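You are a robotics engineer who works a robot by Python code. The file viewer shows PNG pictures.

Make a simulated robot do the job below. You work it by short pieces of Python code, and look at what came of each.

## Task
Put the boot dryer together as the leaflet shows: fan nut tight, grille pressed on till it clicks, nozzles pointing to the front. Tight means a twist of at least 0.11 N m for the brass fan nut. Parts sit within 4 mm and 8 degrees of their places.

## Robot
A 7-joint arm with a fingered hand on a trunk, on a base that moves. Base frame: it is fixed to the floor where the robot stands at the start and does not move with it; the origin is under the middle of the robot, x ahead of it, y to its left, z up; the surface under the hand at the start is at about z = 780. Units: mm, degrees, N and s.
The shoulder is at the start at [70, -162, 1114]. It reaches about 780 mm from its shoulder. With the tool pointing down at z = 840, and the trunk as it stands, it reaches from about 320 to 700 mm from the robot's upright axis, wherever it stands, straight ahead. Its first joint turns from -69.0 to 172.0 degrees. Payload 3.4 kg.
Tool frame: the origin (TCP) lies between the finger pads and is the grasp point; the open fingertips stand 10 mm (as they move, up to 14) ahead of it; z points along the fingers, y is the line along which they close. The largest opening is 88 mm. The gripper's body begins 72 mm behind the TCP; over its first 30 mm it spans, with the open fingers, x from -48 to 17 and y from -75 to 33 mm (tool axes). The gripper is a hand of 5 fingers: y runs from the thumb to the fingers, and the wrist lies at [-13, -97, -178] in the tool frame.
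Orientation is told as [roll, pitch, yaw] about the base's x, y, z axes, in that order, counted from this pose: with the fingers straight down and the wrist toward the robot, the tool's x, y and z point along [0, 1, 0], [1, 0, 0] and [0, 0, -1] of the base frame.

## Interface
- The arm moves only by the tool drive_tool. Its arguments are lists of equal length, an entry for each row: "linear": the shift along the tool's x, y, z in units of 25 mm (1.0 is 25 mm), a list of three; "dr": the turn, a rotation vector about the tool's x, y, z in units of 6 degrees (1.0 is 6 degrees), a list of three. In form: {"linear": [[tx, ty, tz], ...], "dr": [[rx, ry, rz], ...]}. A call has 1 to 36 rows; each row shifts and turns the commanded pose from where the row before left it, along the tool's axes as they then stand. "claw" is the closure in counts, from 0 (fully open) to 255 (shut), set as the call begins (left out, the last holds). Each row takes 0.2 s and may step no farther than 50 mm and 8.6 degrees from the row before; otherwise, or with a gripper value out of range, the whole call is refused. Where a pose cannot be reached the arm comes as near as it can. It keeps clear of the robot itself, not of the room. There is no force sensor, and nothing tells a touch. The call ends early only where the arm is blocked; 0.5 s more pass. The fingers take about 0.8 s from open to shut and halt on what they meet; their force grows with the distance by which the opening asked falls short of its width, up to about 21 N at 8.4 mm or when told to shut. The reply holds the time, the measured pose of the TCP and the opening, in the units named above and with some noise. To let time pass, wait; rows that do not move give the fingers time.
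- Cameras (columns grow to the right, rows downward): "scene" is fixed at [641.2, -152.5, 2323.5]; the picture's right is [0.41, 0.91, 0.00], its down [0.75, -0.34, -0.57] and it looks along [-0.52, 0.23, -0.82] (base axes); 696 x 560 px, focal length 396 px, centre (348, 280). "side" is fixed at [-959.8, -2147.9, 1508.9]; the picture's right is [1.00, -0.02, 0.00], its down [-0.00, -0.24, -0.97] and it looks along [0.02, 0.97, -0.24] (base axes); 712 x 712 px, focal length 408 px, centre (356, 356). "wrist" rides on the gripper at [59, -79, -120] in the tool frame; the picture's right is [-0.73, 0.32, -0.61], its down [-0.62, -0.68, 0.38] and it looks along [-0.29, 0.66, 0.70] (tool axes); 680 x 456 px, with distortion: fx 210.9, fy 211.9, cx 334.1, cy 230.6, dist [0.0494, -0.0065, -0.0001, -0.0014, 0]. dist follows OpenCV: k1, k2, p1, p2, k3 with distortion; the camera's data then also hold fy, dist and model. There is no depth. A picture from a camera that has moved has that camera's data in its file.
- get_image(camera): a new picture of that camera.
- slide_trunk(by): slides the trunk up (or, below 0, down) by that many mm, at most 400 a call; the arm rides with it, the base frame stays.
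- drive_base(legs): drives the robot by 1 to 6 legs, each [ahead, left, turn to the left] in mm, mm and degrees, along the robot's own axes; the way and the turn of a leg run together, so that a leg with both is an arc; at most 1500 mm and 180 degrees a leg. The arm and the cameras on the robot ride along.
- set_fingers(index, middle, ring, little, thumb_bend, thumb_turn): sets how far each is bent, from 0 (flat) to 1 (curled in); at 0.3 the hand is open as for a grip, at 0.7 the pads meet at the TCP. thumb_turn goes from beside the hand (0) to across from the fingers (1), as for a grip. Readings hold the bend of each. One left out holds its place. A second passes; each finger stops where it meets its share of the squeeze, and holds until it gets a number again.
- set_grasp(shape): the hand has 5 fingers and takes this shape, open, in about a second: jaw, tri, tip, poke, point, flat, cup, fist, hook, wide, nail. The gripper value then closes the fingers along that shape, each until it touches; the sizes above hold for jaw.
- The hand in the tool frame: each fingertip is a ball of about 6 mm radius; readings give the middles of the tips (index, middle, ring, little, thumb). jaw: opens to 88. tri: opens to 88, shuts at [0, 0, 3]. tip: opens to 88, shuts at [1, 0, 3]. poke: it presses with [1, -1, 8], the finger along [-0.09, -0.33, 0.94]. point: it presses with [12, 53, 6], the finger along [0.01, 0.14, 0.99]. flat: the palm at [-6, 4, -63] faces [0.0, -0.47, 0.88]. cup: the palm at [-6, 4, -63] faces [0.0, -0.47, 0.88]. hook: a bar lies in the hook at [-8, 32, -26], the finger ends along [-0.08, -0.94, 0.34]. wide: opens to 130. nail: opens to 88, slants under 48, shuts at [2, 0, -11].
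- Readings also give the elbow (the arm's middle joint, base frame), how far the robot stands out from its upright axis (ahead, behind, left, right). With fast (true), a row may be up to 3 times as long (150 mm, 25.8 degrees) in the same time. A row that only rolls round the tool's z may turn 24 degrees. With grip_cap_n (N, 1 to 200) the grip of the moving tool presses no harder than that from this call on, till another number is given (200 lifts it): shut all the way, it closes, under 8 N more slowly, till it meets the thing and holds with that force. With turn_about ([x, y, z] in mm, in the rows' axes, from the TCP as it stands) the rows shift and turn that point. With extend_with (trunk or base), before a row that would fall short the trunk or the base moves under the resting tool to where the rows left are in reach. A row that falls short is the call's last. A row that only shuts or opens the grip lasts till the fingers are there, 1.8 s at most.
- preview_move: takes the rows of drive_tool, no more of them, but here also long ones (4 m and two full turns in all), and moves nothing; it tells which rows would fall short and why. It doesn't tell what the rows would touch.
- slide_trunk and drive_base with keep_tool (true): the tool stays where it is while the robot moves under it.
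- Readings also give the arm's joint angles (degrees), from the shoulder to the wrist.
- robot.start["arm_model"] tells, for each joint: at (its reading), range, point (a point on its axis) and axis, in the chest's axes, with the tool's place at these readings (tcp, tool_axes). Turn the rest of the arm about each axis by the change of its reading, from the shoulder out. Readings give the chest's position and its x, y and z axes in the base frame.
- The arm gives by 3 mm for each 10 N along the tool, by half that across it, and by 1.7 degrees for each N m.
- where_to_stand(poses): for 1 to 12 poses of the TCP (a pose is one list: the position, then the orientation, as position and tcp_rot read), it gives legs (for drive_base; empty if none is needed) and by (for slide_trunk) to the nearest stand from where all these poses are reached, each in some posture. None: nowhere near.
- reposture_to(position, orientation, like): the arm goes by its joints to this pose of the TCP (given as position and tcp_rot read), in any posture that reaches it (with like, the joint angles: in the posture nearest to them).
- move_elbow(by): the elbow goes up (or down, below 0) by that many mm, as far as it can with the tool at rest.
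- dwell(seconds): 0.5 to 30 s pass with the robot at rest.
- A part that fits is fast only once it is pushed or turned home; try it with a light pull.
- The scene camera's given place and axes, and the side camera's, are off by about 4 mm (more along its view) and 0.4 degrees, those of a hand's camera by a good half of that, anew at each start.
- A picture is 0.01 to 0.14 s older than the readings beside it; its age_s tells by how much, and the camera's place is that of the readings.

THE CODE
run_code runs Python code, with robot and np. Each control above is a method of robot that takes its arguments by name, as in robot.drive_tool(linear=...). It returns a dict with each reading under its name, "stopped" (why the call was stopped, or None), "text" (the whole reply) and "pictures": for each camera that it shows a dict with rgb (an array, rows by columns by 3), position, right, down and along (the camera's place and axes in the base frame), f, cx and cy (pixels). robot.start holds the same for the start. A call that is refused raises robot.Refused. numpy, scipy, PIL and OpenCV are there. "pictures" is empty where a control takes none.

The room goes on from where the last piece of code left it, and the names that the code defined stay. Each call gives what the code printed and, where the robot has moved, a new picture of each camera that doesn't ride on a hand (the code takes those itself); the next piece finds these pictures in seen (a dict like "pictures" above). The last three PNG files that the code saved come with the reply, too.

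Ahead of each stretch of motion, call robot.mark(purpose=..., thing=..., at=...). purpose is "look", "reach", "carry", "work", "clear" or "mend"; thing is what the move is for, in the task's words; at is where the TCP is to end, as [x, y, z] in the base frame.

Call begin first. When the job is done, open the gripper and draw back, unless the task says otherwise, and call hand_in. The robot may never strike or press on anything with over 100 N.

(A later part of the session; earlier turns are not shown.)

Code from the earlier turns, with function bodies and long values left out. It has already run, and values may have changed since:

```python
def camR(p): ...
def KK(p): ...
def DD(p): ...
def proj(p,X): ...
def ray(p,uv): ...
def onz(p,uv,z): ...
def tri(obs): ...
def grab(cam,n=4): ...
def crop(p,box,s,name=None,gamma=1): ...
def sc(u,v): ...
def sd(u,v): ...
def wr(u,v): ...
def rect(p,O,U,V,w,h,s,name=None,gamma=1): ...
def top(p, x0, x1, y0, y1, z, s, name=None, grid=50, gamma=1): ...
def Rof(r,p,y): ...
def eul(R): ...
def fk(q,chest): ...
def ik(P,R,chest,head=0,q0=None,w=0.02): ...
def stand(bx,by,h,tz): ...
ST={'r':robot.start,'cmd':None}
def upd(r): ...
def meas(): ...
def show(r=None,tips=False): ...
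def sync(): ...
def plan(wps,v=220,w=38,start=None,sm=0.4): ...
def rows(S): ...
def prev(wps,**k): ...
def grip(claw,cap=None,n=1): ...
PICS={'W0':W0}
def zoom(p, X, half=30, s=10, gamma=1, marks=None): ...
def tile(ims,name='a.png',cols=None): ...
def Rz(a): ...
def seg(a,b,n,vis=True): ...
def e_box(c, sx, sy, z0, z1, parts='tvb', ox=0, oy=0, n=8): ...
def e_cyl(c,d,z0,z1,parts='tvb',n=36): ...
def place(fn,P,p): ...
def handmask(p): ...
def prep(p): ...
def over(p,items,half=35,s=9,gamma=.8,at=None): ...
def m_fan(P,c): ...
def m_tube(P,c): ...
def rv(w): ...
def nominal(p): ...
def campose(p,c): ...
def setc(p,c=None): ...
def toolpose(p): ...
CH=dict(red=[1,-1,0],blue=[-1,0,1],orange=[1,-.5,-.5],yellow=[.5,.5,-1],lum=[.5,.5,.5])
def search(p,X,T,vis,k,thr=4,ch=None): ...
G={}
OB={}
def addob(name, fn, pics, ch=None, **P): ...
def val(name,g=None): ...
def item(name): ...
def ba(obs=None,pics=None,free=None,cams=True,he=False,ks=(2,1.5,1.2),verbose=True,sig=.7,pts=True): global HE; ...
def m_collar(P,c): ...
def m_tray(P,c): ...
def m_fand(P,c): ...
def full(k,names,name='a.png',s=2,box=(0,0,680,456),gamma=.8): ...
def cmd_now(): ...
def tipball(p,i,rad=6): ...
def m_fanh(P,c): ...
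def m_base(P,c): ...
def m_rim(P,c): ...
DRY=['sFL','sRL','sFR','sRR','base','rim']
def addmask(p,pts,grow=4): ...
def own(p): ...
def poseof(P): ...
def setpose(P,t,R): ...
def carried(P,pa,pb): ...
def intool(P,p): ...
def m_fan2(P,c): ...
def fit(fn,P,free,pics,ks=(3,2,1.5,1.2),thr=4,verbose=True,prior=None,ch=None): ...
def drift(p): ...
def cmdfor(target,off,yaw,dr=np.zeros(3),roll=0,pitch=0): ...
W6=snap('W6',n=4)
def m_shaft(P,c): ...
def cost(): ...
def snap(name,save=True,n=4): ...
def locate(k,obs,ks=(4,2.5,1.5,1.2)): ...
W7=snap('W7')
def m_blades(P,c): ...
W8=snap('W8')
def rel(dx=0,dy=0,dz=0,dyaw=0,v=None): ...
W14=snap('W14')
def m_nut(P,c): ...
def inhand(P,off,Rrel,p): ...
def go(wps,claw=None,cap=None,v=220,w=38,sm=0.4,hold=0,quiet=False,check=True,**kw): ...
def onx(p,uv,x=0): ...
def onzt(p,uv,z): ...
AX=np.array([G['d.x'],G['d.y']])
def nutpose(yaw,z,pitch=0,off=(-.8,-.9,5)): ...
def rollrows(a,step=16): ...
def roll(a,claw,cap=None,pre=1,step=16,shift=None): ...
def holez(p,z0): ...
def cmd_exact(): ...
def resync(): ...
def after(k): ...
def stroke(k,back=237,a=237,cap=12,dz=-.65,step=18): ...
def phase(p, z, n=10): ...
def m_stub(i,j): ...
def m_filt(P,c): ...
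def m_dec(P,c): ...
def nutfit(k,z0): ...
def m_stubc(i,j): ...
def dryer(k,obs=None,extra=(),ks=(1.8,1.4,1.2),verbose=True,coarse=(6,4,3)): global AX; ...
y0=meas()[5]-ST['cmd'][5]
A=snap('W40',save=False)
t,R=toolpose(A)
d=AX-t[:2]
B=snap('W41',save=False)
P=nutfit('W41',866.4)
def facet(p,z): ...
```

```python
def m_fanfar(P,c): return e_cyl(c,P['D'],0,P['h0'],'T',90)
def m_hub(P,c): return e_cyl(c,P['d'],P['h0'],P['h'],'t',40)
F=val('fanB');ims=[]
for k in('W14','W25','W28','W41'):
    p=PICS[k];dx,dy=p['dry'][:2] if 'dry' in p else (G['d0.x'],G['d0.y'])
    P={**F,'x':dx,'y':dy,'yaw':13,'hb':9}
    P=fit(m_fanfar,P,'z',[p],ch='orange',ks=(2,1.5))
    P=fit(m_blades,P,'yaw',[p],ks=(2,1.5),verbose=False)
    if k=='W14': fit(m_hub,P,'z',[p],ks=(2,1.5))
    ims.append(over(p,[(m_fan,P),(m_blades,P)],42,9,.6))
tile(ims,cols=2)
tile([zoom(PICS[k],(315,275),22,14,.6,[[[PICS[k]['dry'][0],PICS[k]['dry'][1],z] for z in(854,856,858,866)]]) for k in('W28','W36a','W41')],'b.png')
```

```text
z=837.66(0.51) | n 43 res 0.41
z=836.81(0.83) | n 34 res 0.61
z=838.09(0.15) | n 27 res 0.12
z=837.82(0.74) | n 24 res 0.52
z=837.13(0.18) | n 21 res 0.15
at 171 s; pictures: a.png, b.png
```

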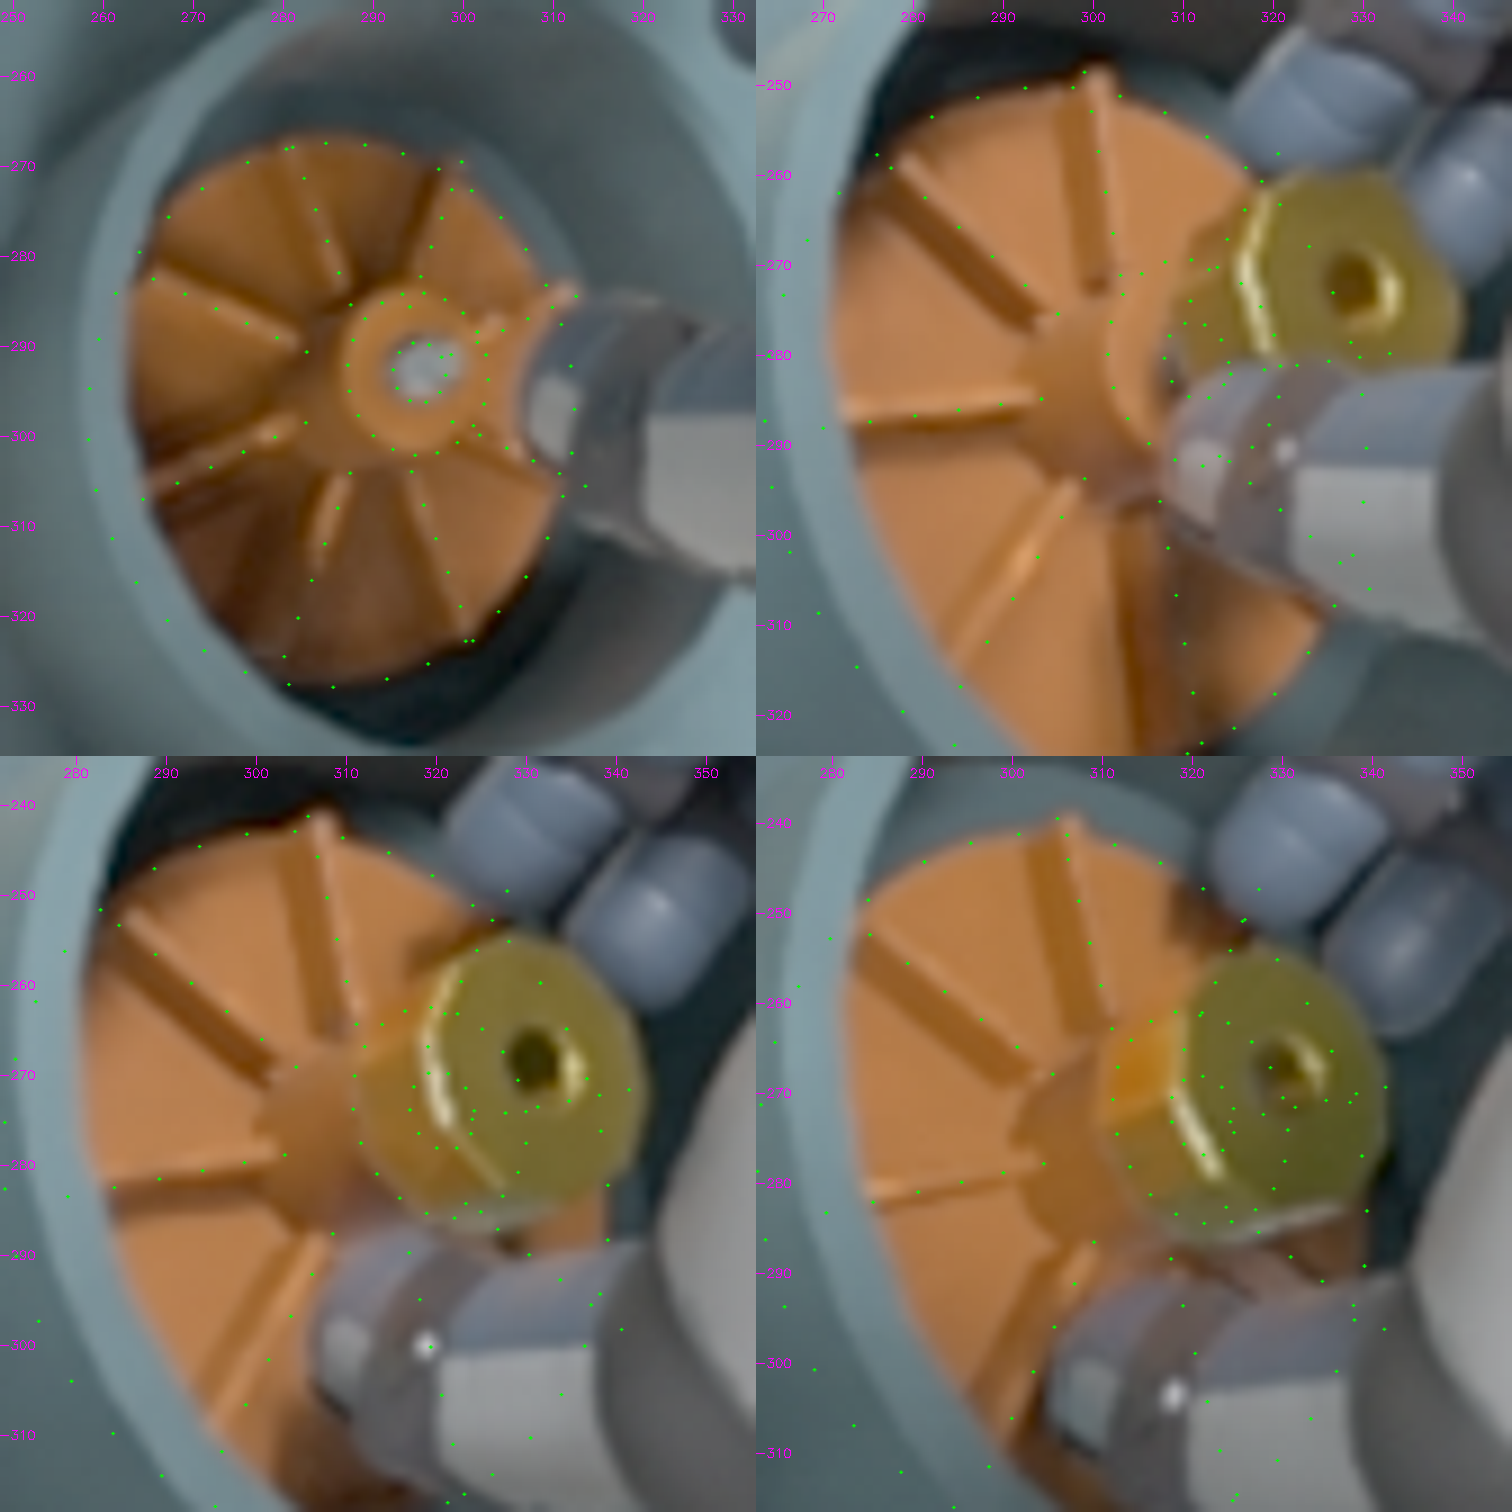

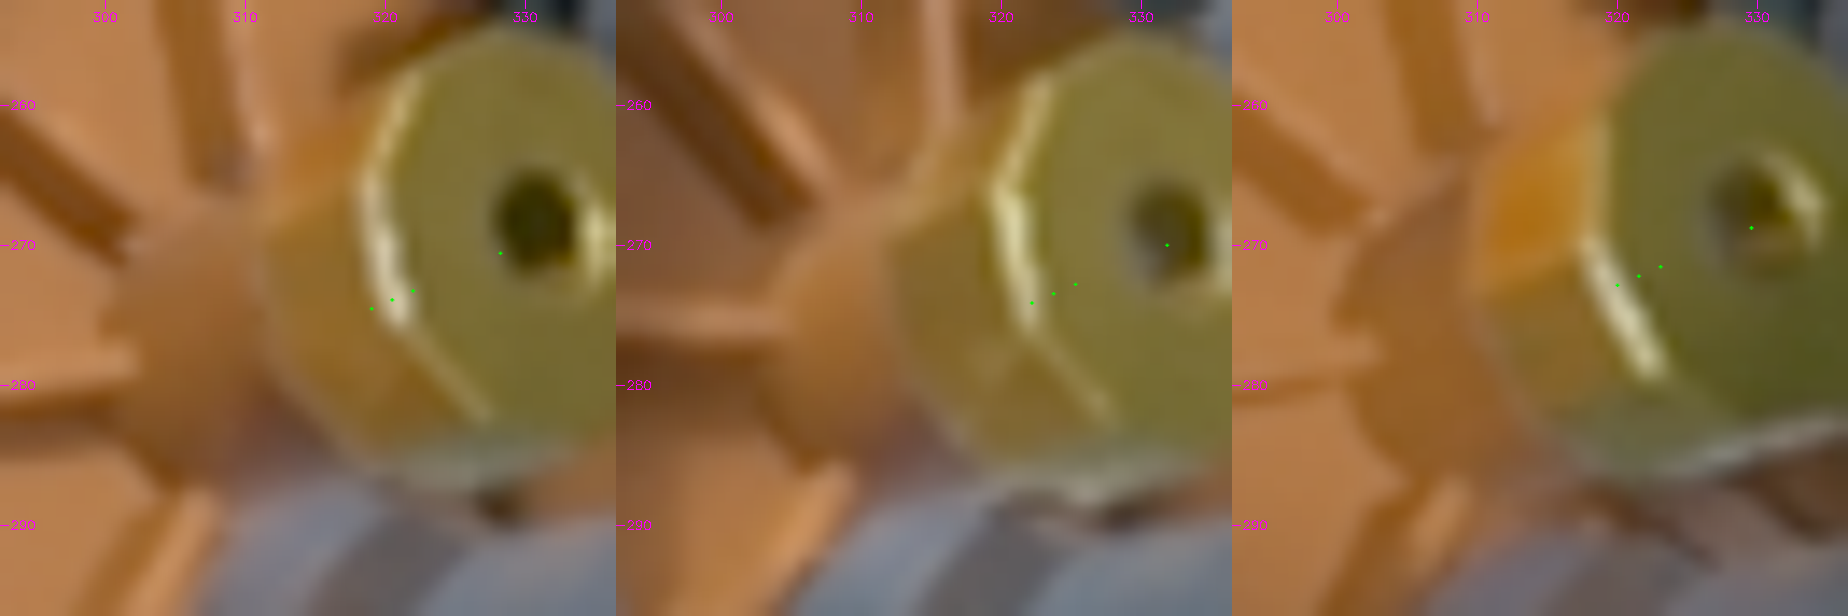

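```python
robot.mark(purpose='reach',thing='filter',at=[399,162,810])
resync()
F=val('filt')
go([(492,-164,900,0,0,58,110),(470,-100,925,0,0,50),(410,120,920,0,0,32),(F['x'],F['y'],865,0,0,30)])
r=upd(robot.set_grasp(shape='tip'))
go([(F['x'],F['y'],835,0,-1,30)],claw=185,v=50);print(ST['r']['fingertips'])
p=snap('F1');locate('F1',['filt','cB','t1'])
def m_grille(P,c): return e_cyl(c,P['D'],0,P['h'],'Tbv',48)+e_cyl(c,P['d'],P['h'],P['H'],'Tv',20)
print(tri([(W6,wr(488,166)),(W7,wr(515,184)),(W8,wr(330,168)),(W14,wr(337,188))]))
addob('gr',m_grille,['W0','W6','W7','W8','W14'],None,x=590,y=80,z='zm',D=97,h=36,d=24,H=51)
ba(obs=['gr'],cams=False,ks=(5,4,3,2,1.5))
tile([over(PICS[k],[item('gr')],h,s,.7) for k,h,s in(('W7',62,4),('W8',83,3),('W20',62,4))]+[over(p,[item('filt')],83,3,.8)],cols=4)
```

```text
cmd [ 493.22 -163.34  862.9    -0.27    0.12   60.11] meas [ 492.9 -165.3  863.8   -0.4   -0.3   59.8]
t 174.7 pos [400.8, 162.7, 866.2] rot [0.1, 0.3, 29.8] open 34.2 stop None q [63.6, 28.0, -101.1, 125.2, 21.5, -74.8, 77.5] chest [24.8, 126.6, 1213.5]
  cmd [399.06 161.78 865.     0.     0.    30.  ] meas-cmd [ 1.74  0.92  1.2   0.1   0.3  -0.2 ]
t 177.2 pos [399.2, 163.3, 834.2] rot [0.0, -0.9, 29.9] open 21.6 stop None q [59.2, 27.8, -102.8, 121.1, 15.0, -71.5, 77.8] chest [24.7, 126.5, 1213.5]
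  cmd [399.06 161.78 835.     0.    -1.    30.  ] meas-cmd [ 0.14  1.52 -0.8   0.    0.1  -0.1 ]
[[1.3, 11.6, 2.2], [-7.8, -3.2, -40.4], [-20.9, -6.5, -46.7], [-31.7, -6.7, -53.3], [0.4, -14.9, 1.6]]

F1 c-HE [-0.28 -0.45 -0.23  0.03 -0.   -0.  ] sd [0.14 0.14 0.26]
res filt/F1:50:0.24 cB/F1:24:0.37 t1/F1:39:0.32
tool [399.24 162.28 834.18] [-0.01 -0.92 29.76] drift [ 0.18  0.49 -0.82 -0.01  0.08 -0.24]
(array([593.03,  77.13, 833.28]), [array([-0.1,  0.1]), array([1. , 0.7]), array([-0.9,  0.3]), array([-0.3, -0.8])])
gr.D=91.12(0.42) gr.H=54.40(0.49) gr.d=27.60(0.26) gr.h=39.10(0.60) gr.x=589.80(0.28) gr.y=78.38(0.21) zm=783.44(0.55)
res gr/W0:81:0.85 gr/W6:62:0.82 gr/W7:60:1.03 gr/W8:41:1.17 gr/W14:57:0.96
at 177 s; pictures: scene, side, w.png, a.png
```

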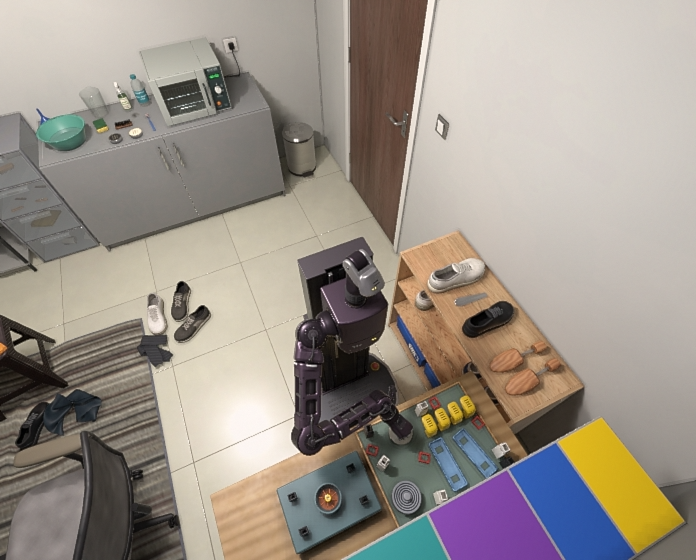

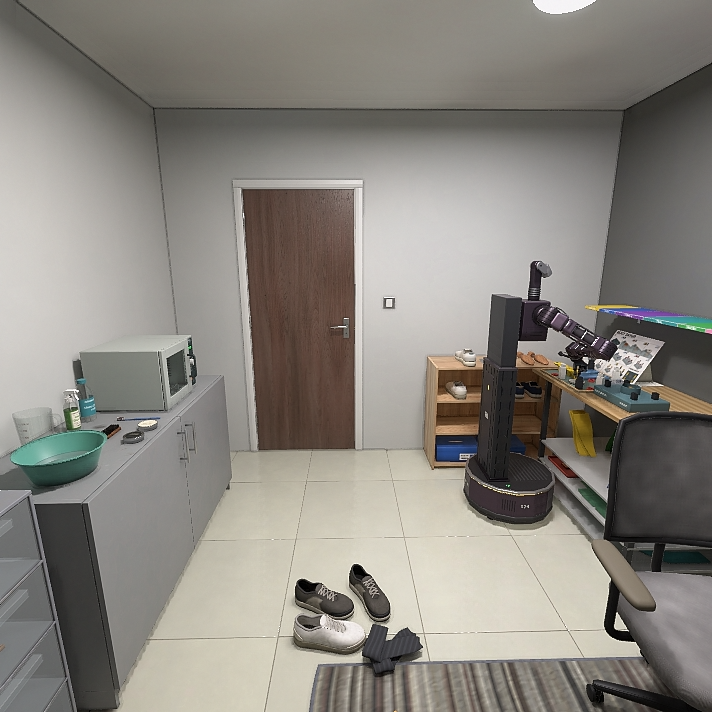

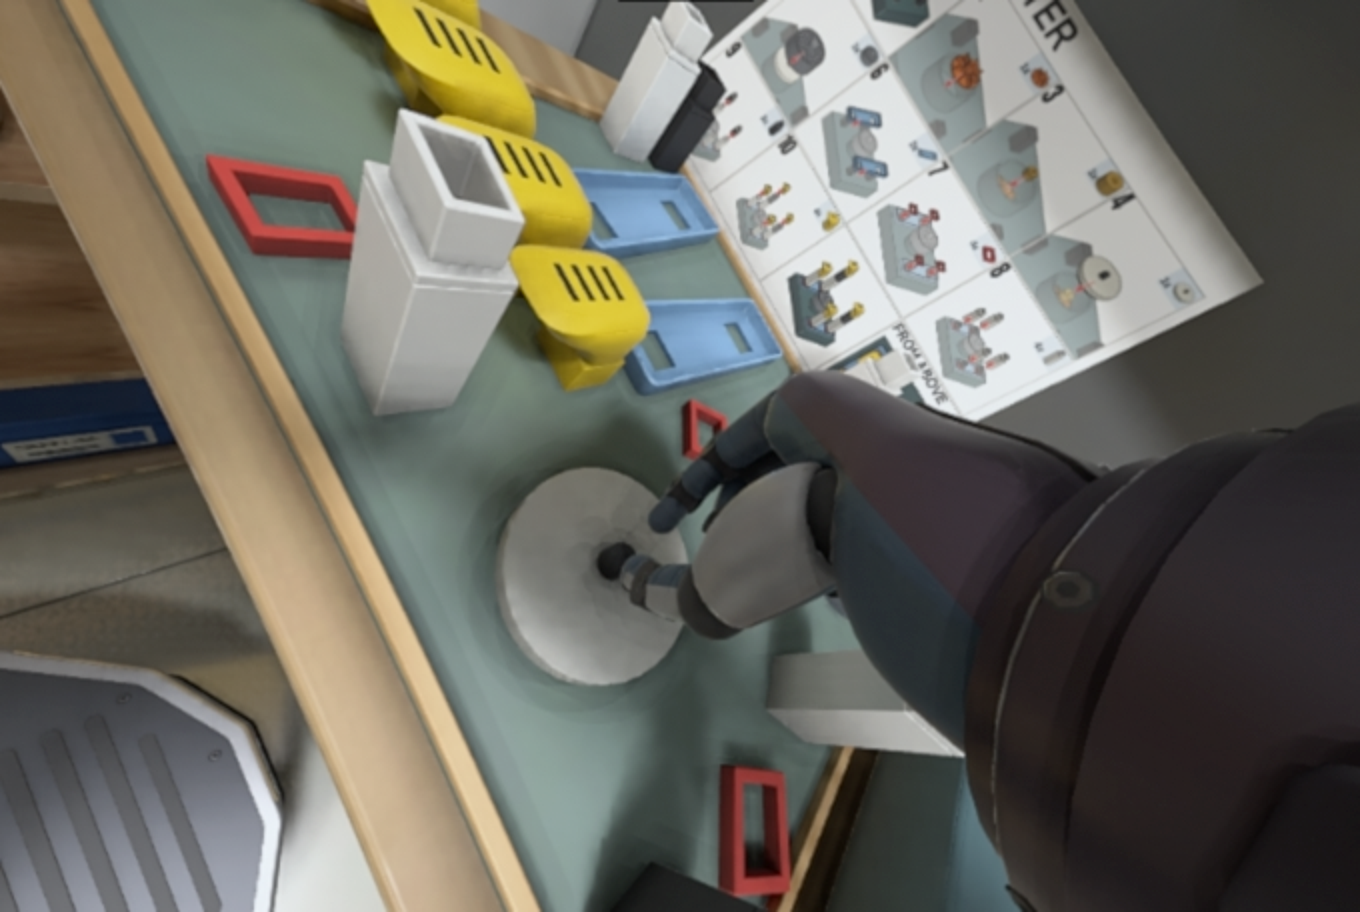

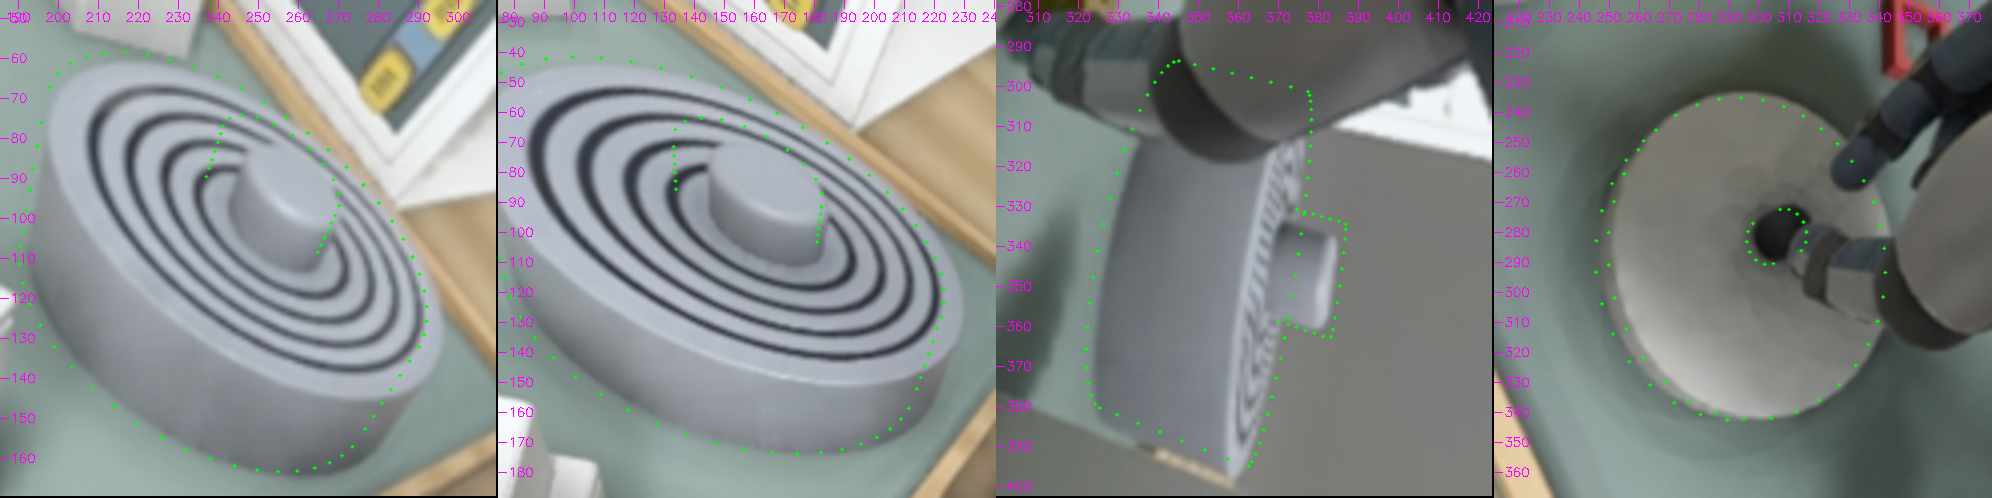

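```python
G['zm']=787.52;G.update({'gr.x':593,'gr.y':77.3,'gr.D':95,'gr.h':33,'gr.d':21.5,'gr.H':46.5})
OB['gr']['pics']+=['W20','W19']
OWN=lambda *names:(lambda g:g.split('.')[0] in names)
ba(obs=['gr'],cams=False,ks=(3,2,1.5,1.2),free=OWN('gr'))
F=val('filt');tgt=np.array([F['x'],F['y'],F['z']+F['h']+6.6+3])
c=tgt-drift(PICS['F1'])[:3]
go([(c[0],c[1],c[2]-.6,0,-1,30)],claw=172,v=40);print(ST['r']['fingertips'])
p=snap('F2',save=False);locate('F2',['filt','cB','t1']);t,R=toolpose(p);print([t+R@np.array(p['r']['fingertips'][i]) for i in(0,4)],intool(F,p)[0])
tile([over(PICS[k],[item('gr')],h,s,.7) for k,h,s in(('W7',62,4),('W20',62,4))]+[zoom(p,(325,272),31,8,.8,[tipball(p,i) for i in(0,4)])],cols=3)
```

```text
gr.D=96.85(0.17) gr.H=48.39(0.19) gr.d=23.55(0.17) gr.h=32.27(0.16) gr.x=592.80(0.13) gr.y=75.69(0.08)
res gr/W0:67:0.52 gr/W6:76:0.61 gr/W7:78:0.46 gr/W8:70:0.40 gr/W14:74:0.46 gr/W20:47:0.67 gr/W19:62:1.00
t 178.9 pos [399.3, 160.1, 810.8] rot [0.0, -0.8, 29.9] open 28.4 stop None q [57.1, 27.5, -104.4, 117.6, 12.1, -68.5, 78.5] chest [24.3, 126.4, 1213.7]
  cmd [398.88 161.29 810.16   0.    -1.    30.  ] meas-cmd [ 0.42 -1.19  0.64  0.    0.2  -0.1 ]
[[0.8, 19.3, 3.2], [-7.3, -3.1, -38.5], [-20.9, -6.5, -46.7], [-31.2, -6.8, -51.7], [-0.4, -21.0, 2.1]]

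F2 c-HE [ 0.08 -0.31  0.08  0.03 -0.    0.01] sd [0.13 0.14 0.24]
res filt/F2:50:0.20 cB/F2:22:0.30 t1/F2:38:0.46
tool [398.55 160.83 811.44] [-0.03 -0.83 29.79] drift [-0.34 -0.47  1.28 -0.03  0.17 -0.21]
[array([414.94, 171.13, 808.52]), array([380.55, 150.06, 809.04])] [ 0.59  0.58 23.93]
at 179 s; pictures: scene, side, a.png
```

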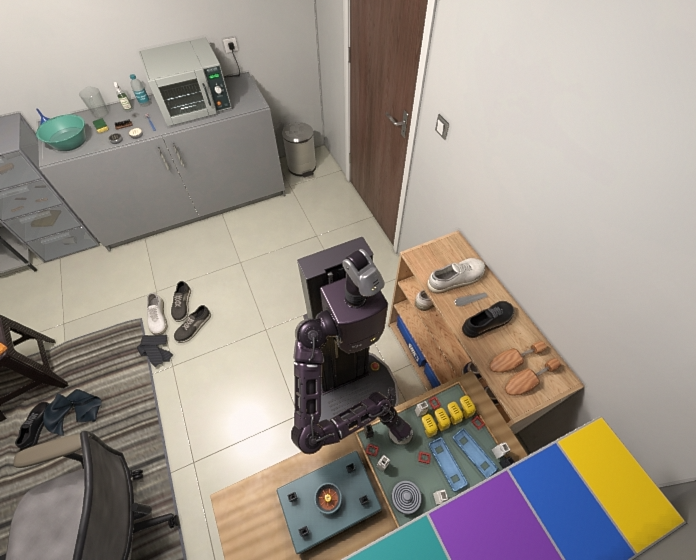

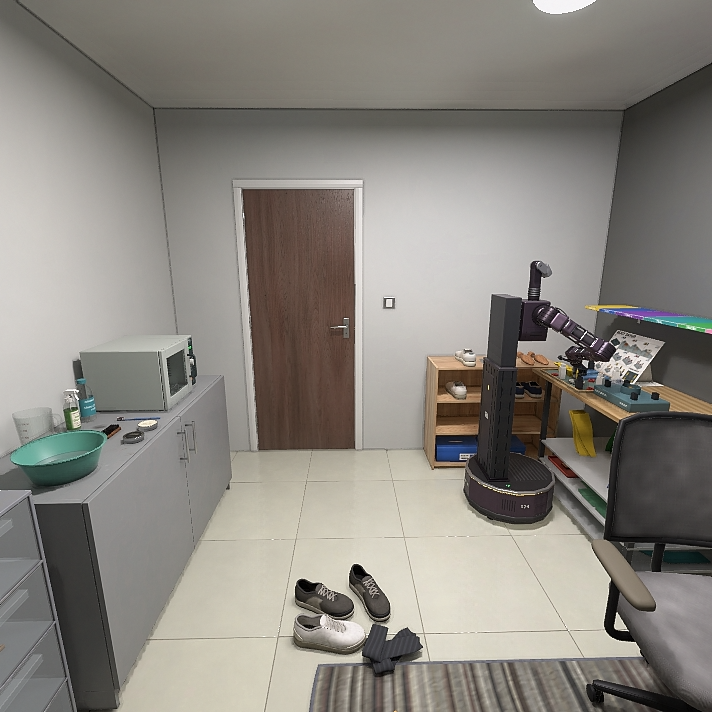

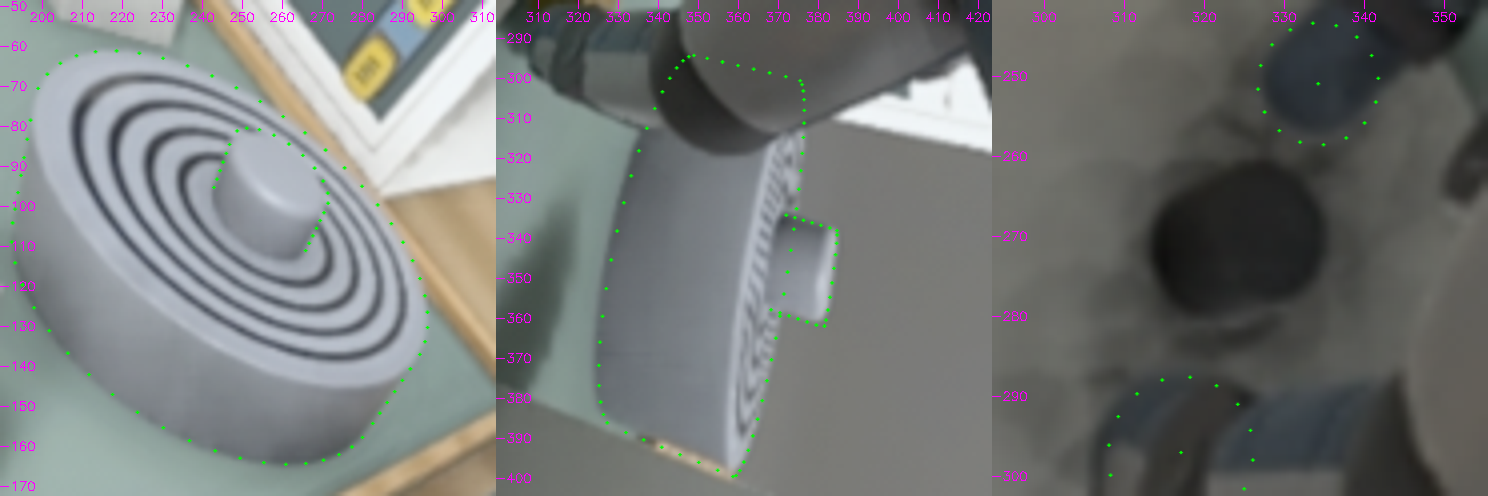

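```python
go([rel(.2,.5,-2.6)],claw=255,cap=4,hold=6,sm=.2);print(ST['r']['fingertips'])
p3=snap('F3',save=False);locate('F3',['cB','t1','cA'])
def m_filth(P,c): return e_cyl(c,P['D'],0,P['h'],'T',72)+e_cyl(c,P['D'],P['h0'],P['h'],'b',72)
F3=fit(m_filth,F,'x y',[p3]);print(intool(F3,p3)[0])
robot.mark(purpose='carry',thing='filter',at=[492.6,-165,891])
go([rel(0,0,14,0,50),rel(0,0,45,0,120)]);print(ST['r']['fingertips'])
p4=snap('F4',save=False)
F4=fit(m_filth,carried(F3,p3,p4),'x y rx ry',[p4]);print(intool(F4,p4)[0],F4['rx'],F4['ry'])
tile([over(p3,[(m_filth,F3)],70,5,.8),over(p4,[(m_filth,F4)],70,5,.8),zoom(p3,(325,272),25,14,.6),zoom(p4,(325,272),25,14,.6)],cols=2)
```

```text
t 180.8 pos [400.8, 162.6, 810.8] rot [0.1, -1.3, 29.9] open 5.2 stop None q [57.0, 27.3, -104.2, 117.4, 11.7, -68.4, 78.6] chest [23.7, 125.0, 1213.4]
  cmd [399.08 161.79 807.56   0.    -1.    30.  ] meas-cmd [ 1.72  0.81  3.24  0.1  -0.3  -0.1 ]
[[0.9, 8.9, 4.1], [-7.3, -3.0, -43.5], [-20.3, -5.4, -50.8], [-30.5, -7.0, -56.3], [0.2, -13.2, 3.1]]

F3 c-HE [-0.43 -0.54  0.12  0.08 -0.04 -0.05] sd [0.25 0.16 0.21]
res cB/F3:22:0.44 t1/F3:41:0.43 cA/F3:41:0.31
tool [400.14 162.06 811.96] [ 0.01 -1.26 29.78] drift [ 1.06  0.27  4.39  0.01 -0.26 -0.22]
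x=399.21(0.07) y=161.54(0.07) | n 53 res 0.22
[-0.   -1.6  24.41]
t 182.2 pos [399.9, 161.5, 852.7] rot [0.0, -0.9, 29.9] open 5.1 stop None q [61.3, 28.0, -102.2, 123.8, 17.3, -73.5, 78.0] chest [25.1, 126.5, 1215.0]
  cmd [399.08 161.79 852.56   0.    -1.    30.  ] meas-cmd [ 0.82 -0.29  0.14  0.    0.1  -0.1 ]
[[0.9, 9.0, 4.3], [-7.0, -2.7, -46.3], [-20.7, -5.7, -52.0], [-30.3, -4.8, -57.0], [0.2, -13.2, 3.1]]
x=397.26(0.10) y=160.96(0.05) rx=-0.36(0.27) ry=0.39(0.30) | n 56 res 0.15
[ 0.45 -2.42 24.39] -0.3586582513141221 0.3868889309551535
at 182 s; pictures: scene, side, a.png
```

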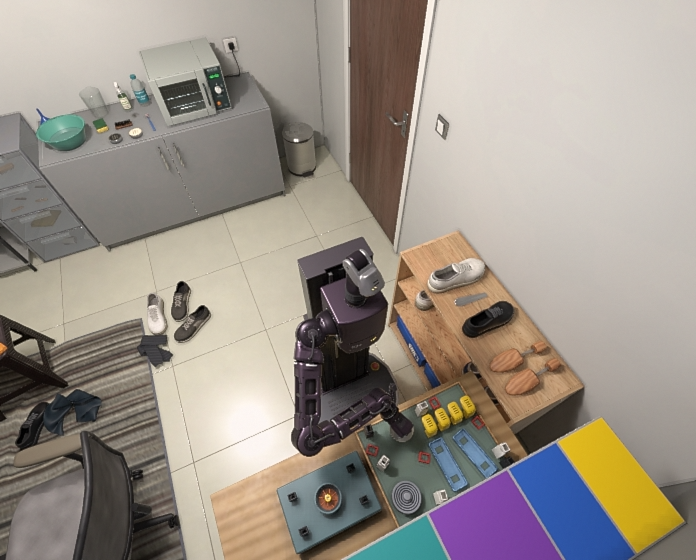

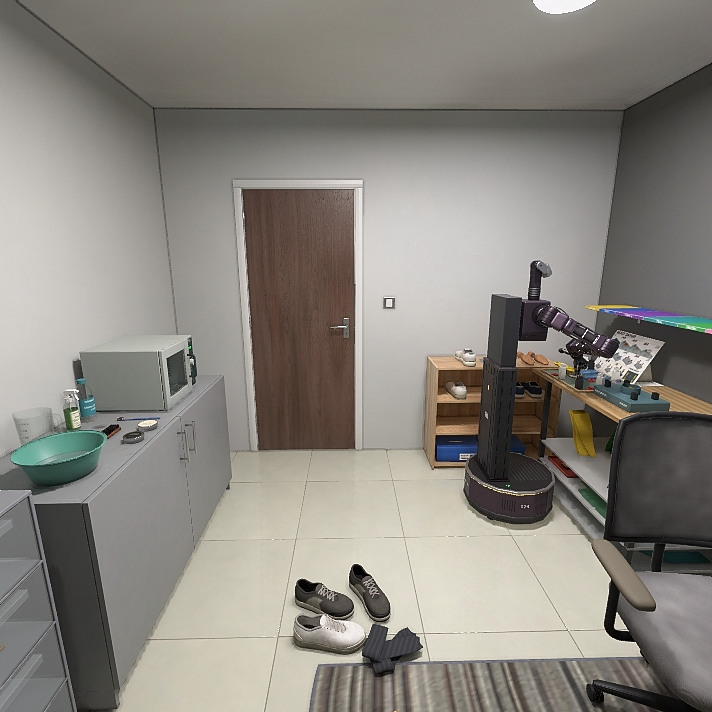

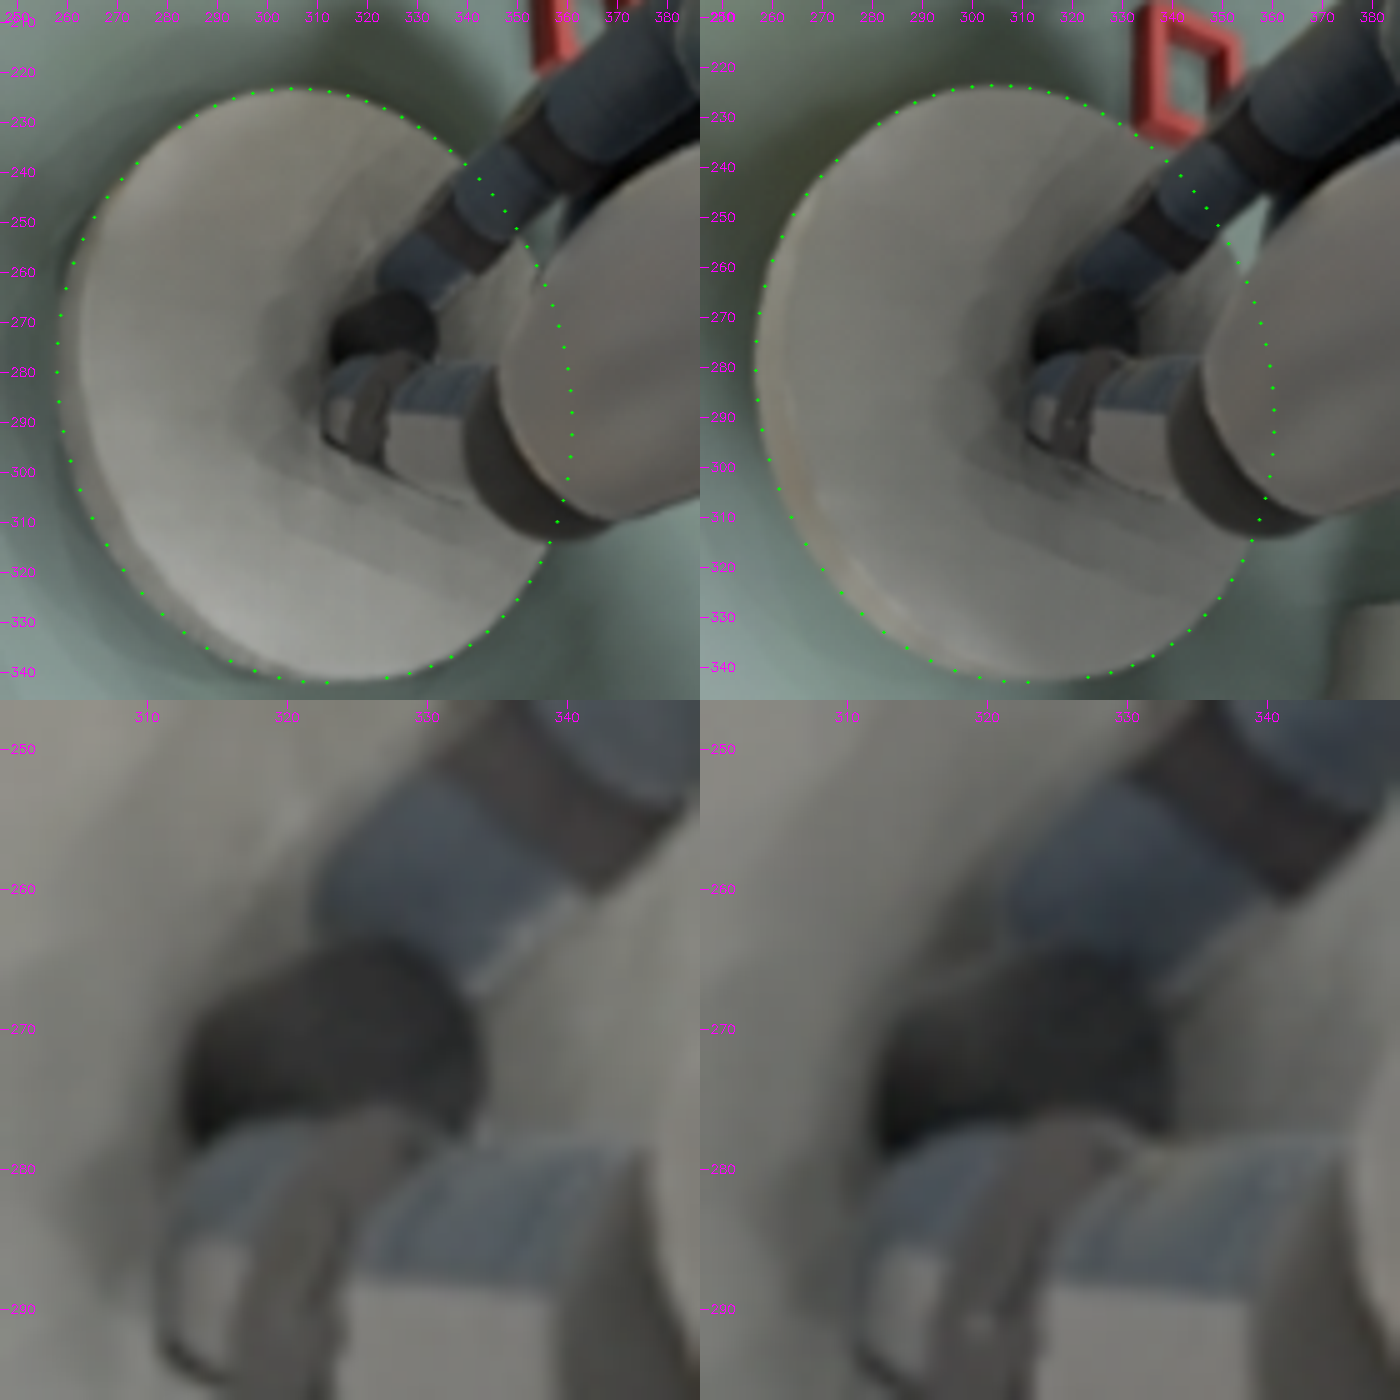

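```python
offF=intool(F4,p4)[0]
c=cmdfor([G['d.x'],G['d.y'],876],offF,30,np.array([0,-.5,1]),pitch=-1);print(c)
go([(402,155,920,0,-1,30),(480,-130,922,0,-1,30),(c[0],c[1],915,0,-1,30,150),(*c,70)]);print(ST['r']['fingertips'])
p5=snap('F5');F5=carried(F4,p4,p5);addmask(p5,proj(p5,place(m_filth,F5,p5)[0]))
NR=['sFL','sRL','sFR','sRR','base']
dryer('F5',NR)
F5=fit(m_filth,carried(F4,p4,p5),'x y rx ry',[own(p5)]);print(intool(F5,p5)[0],F5['z'],'err',np.array([F5['x'],F5['y']])-AX)
def m_house(P,c): return e_cyl(c,P['D'],0,P['h'],'bvF',48)
full('F5',NR+[(m_filth,F5),(m_house,val('rim'))],'a.png',3,(80,100,480,456));
```

```text
[ 494.58 -163.92  899.43    0.     -1.     30.  ]
t 185.6 pos [495.1, -164.2, 899.2] rot [0.0, -0.9, 29.8] open 0.0 stop None q [82.1, 74.3, -108.8, 104.4, 77.0, -27.3, 5.4] chest [25.5, 124.3, 1214.0]
  cmd [ 494.58 -163.92  899.43    0.     -1.     30.  ] meas-cmd [ 0.52 -0.28 -0.23  0.    0.1  -0.2 ]
[[1.7, 2.0, 3.5], [-7.0, -2.7, -46.3], [-20.7, -5.7, -52.0], [-29.7, -6.2, -57.2], [0.0, -5.9, 3.1]]
d.x=492.30(0.70) d.y=-164.54(0.71) d.yaw=-0.07(0.07)
F5 c-HE [-0.   -0.    0.24 -0.01  0.02  0.  ] sd [0.7 0.7 0.1]
res sFL/F5:71:0.19 sRL/F5:59:0.34 sFR/F5:9:0.62 sRR/F5:66:0.28 base/F5:39:0.28
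tool [ 494.71 -164.05  899.64] [ 0.08 -0.95 29.71] drift [ 0.13 -0.13  0.21  0.08  0.05 -0.29]
x=493.55(0.54) y=-163.64(0.62) rx=0.55(2.47) ry=-1.03(1.51) | n 29 res 0.46
[ 0.9  -1.22 24.41] 875.2124129605583 err [1.24 0.91]
at 186 s; pictures: scene, side, w.png, a.png
```

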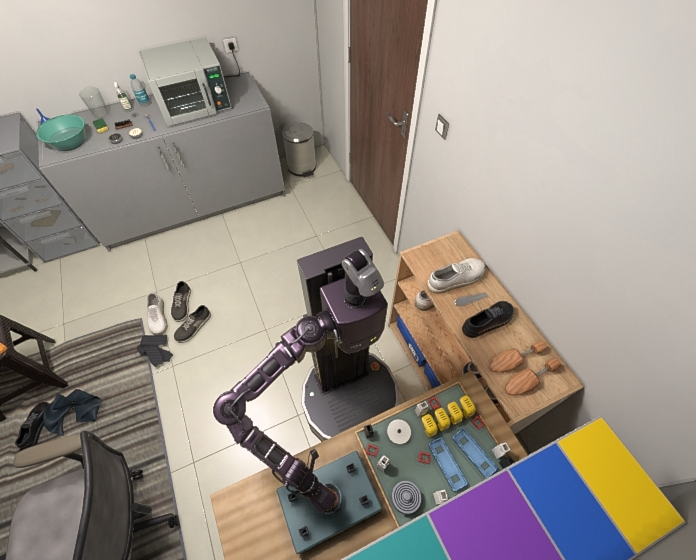

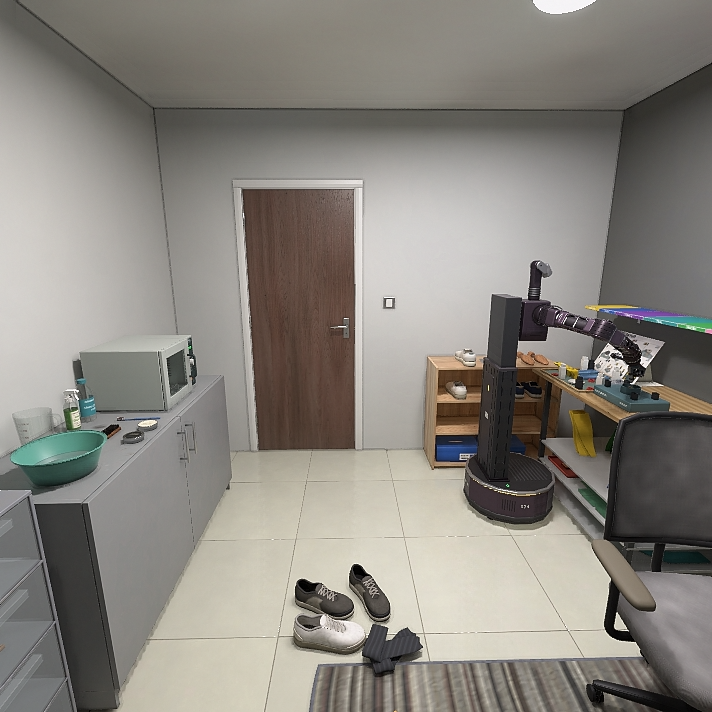

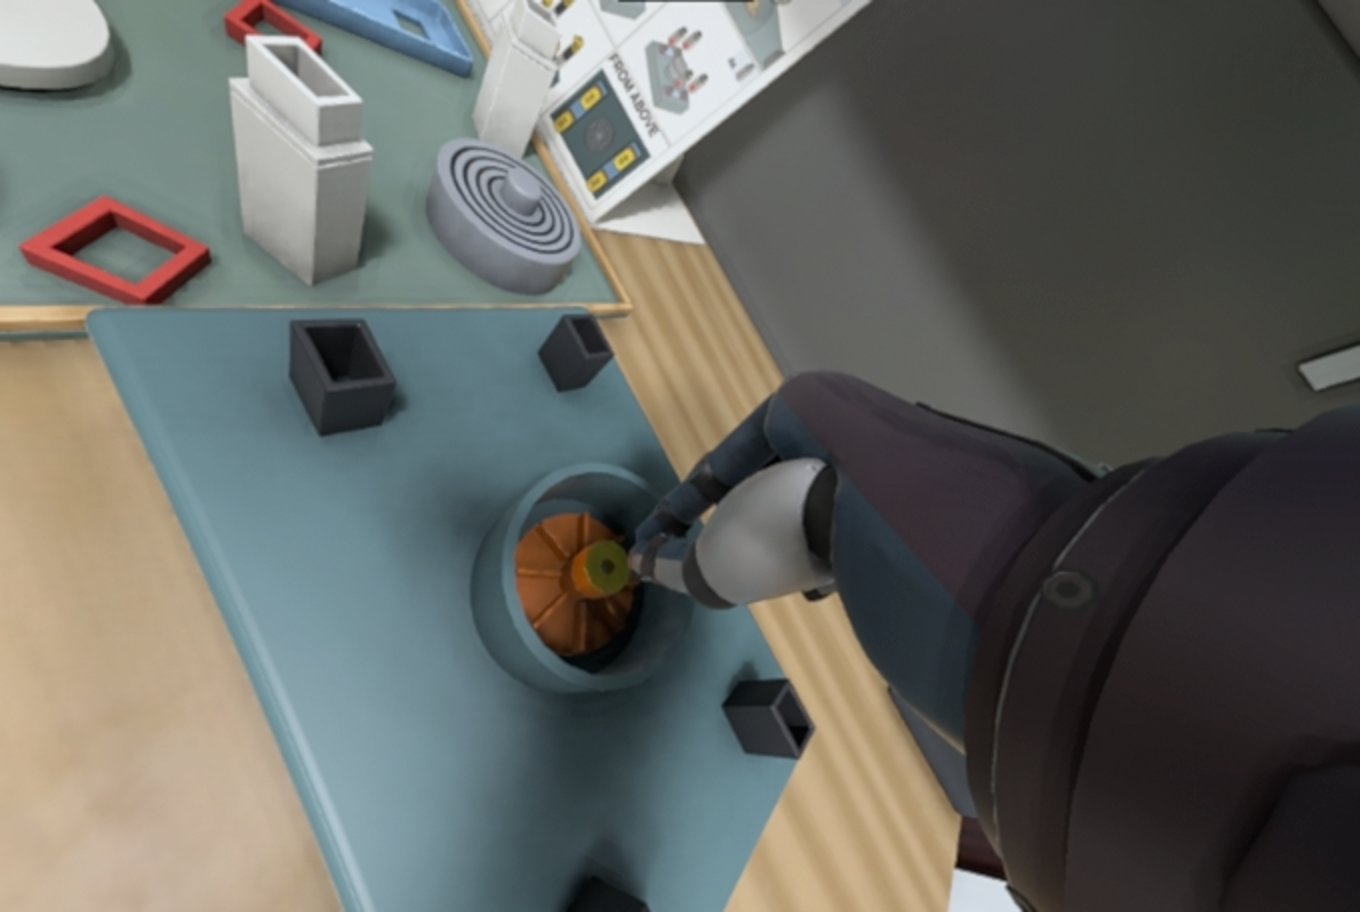

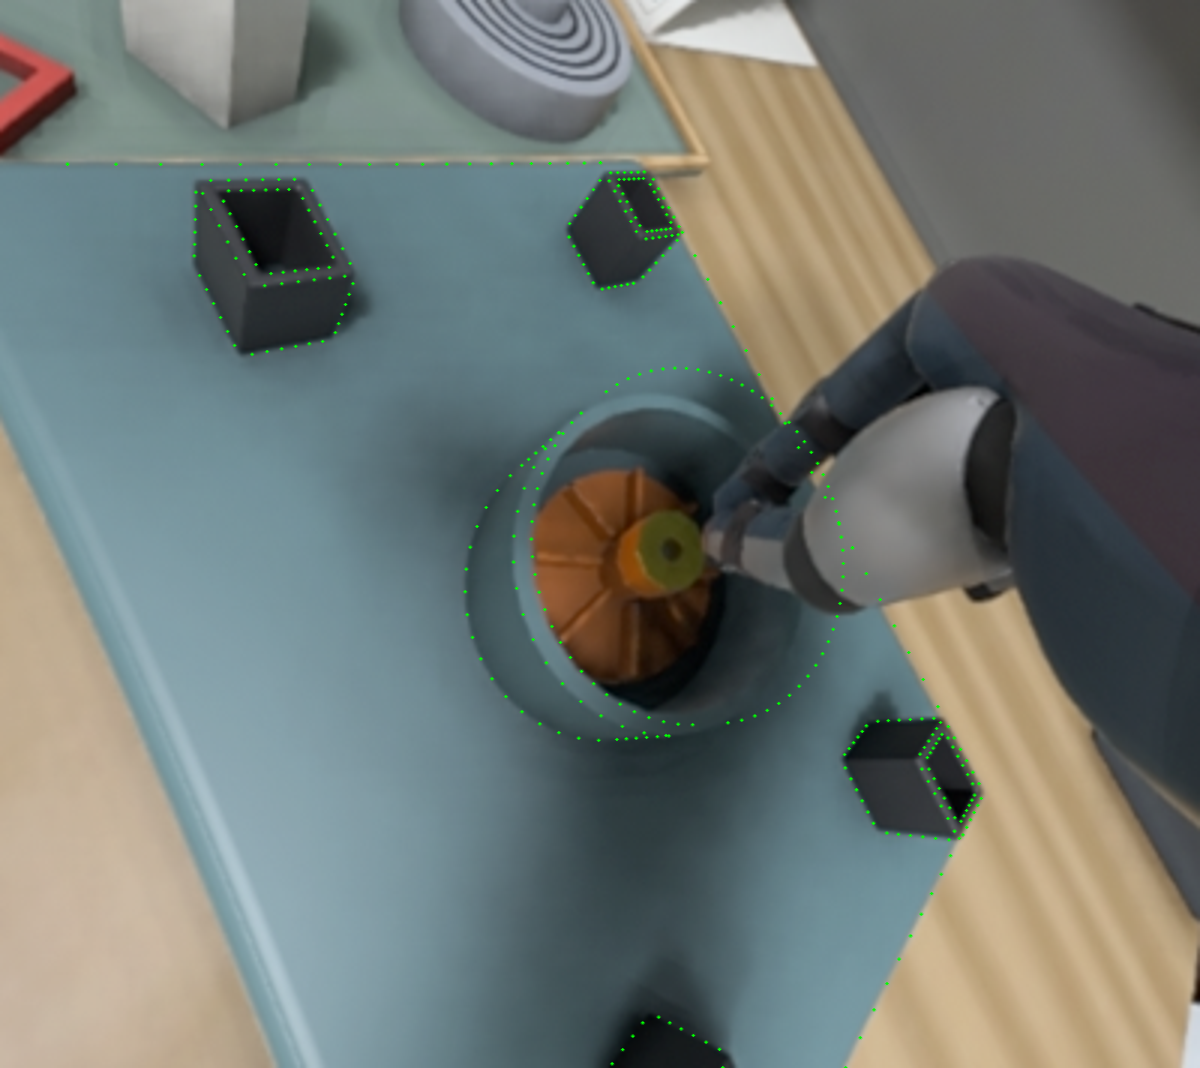

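```python
OB['filt0']=OB.pop('filt')
robot.mark(purpose='mend',thing='filter',at=[397,158,799])
go([(480,-130,925,0,0,30),(402,140,920,0,0,30),(398,156,865,0,0,30)],claw=0)
r=upd(robot.set_grasp(shape='wide'));show(tips=True)
p=snap('F6');locate('F6',['cB','t1','cA'])
X=onz(p,wr(595,575),G['zm']+23);print(X)
tile([over(p,[(m_filt,{**F,'x':397,'y':157})],80,6,.8)])
```

```text
t 188.3 pos [398.1, 158.0, 864.7] rot [0.3, -0.3, 29.9] open 86.2 stop None q [66.2, 28.5, -104.6, 126.2, 20.5, -73.7, 80.6] chest [24.2, 125.2, 1211.5]
  cmd [398. 156. 865.   0.   0.  30.] meas-cmd [ 0.1  2.  -0.3  0.3 -0.3 -0.1]
t 189.2 pos [397.5, 157.2, 865.3] rot [0.0, 0.1, 30.0] open 127.4 stop None q [66.3, 28.4, -104.6, 126.2, 21.0, -73.9, 80.4] chest [24.3, 125.3, 1211.5]
  cmd [398. 156. 865.   0.   0.  30.] meas-cmd [-0.5  1.2  0.3  0.   0.1  0. ]
  tips [[4.5, 70.0, -10.7], [-8.6, 65.8, -9.2], [-25.0, 62.3, -10.1], [-40.4, 59.4, -25.2], [-0.2, -70.1, -12.2]] bend [0.13, 0.19, 0.2, 0.13, 0.0, 1.0]

F6 c-HE [-0.77 -0.9   0.6   0.05 -0.02 -0.  ] sd [0.22 0.16 0.22]
res cB/F6:45:0.20 t1/F6:45:0.26 cA/F6:50:0.20
tool [397.11 155.84 865.1 ] [-0.    0.12 29.92] drift [-0.89 -0.16  0.1  -0.    0.12 -0.08]
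[399.86 152.83 810.52]
at 189 s; pictures: scene, side, w.png, a.png
```

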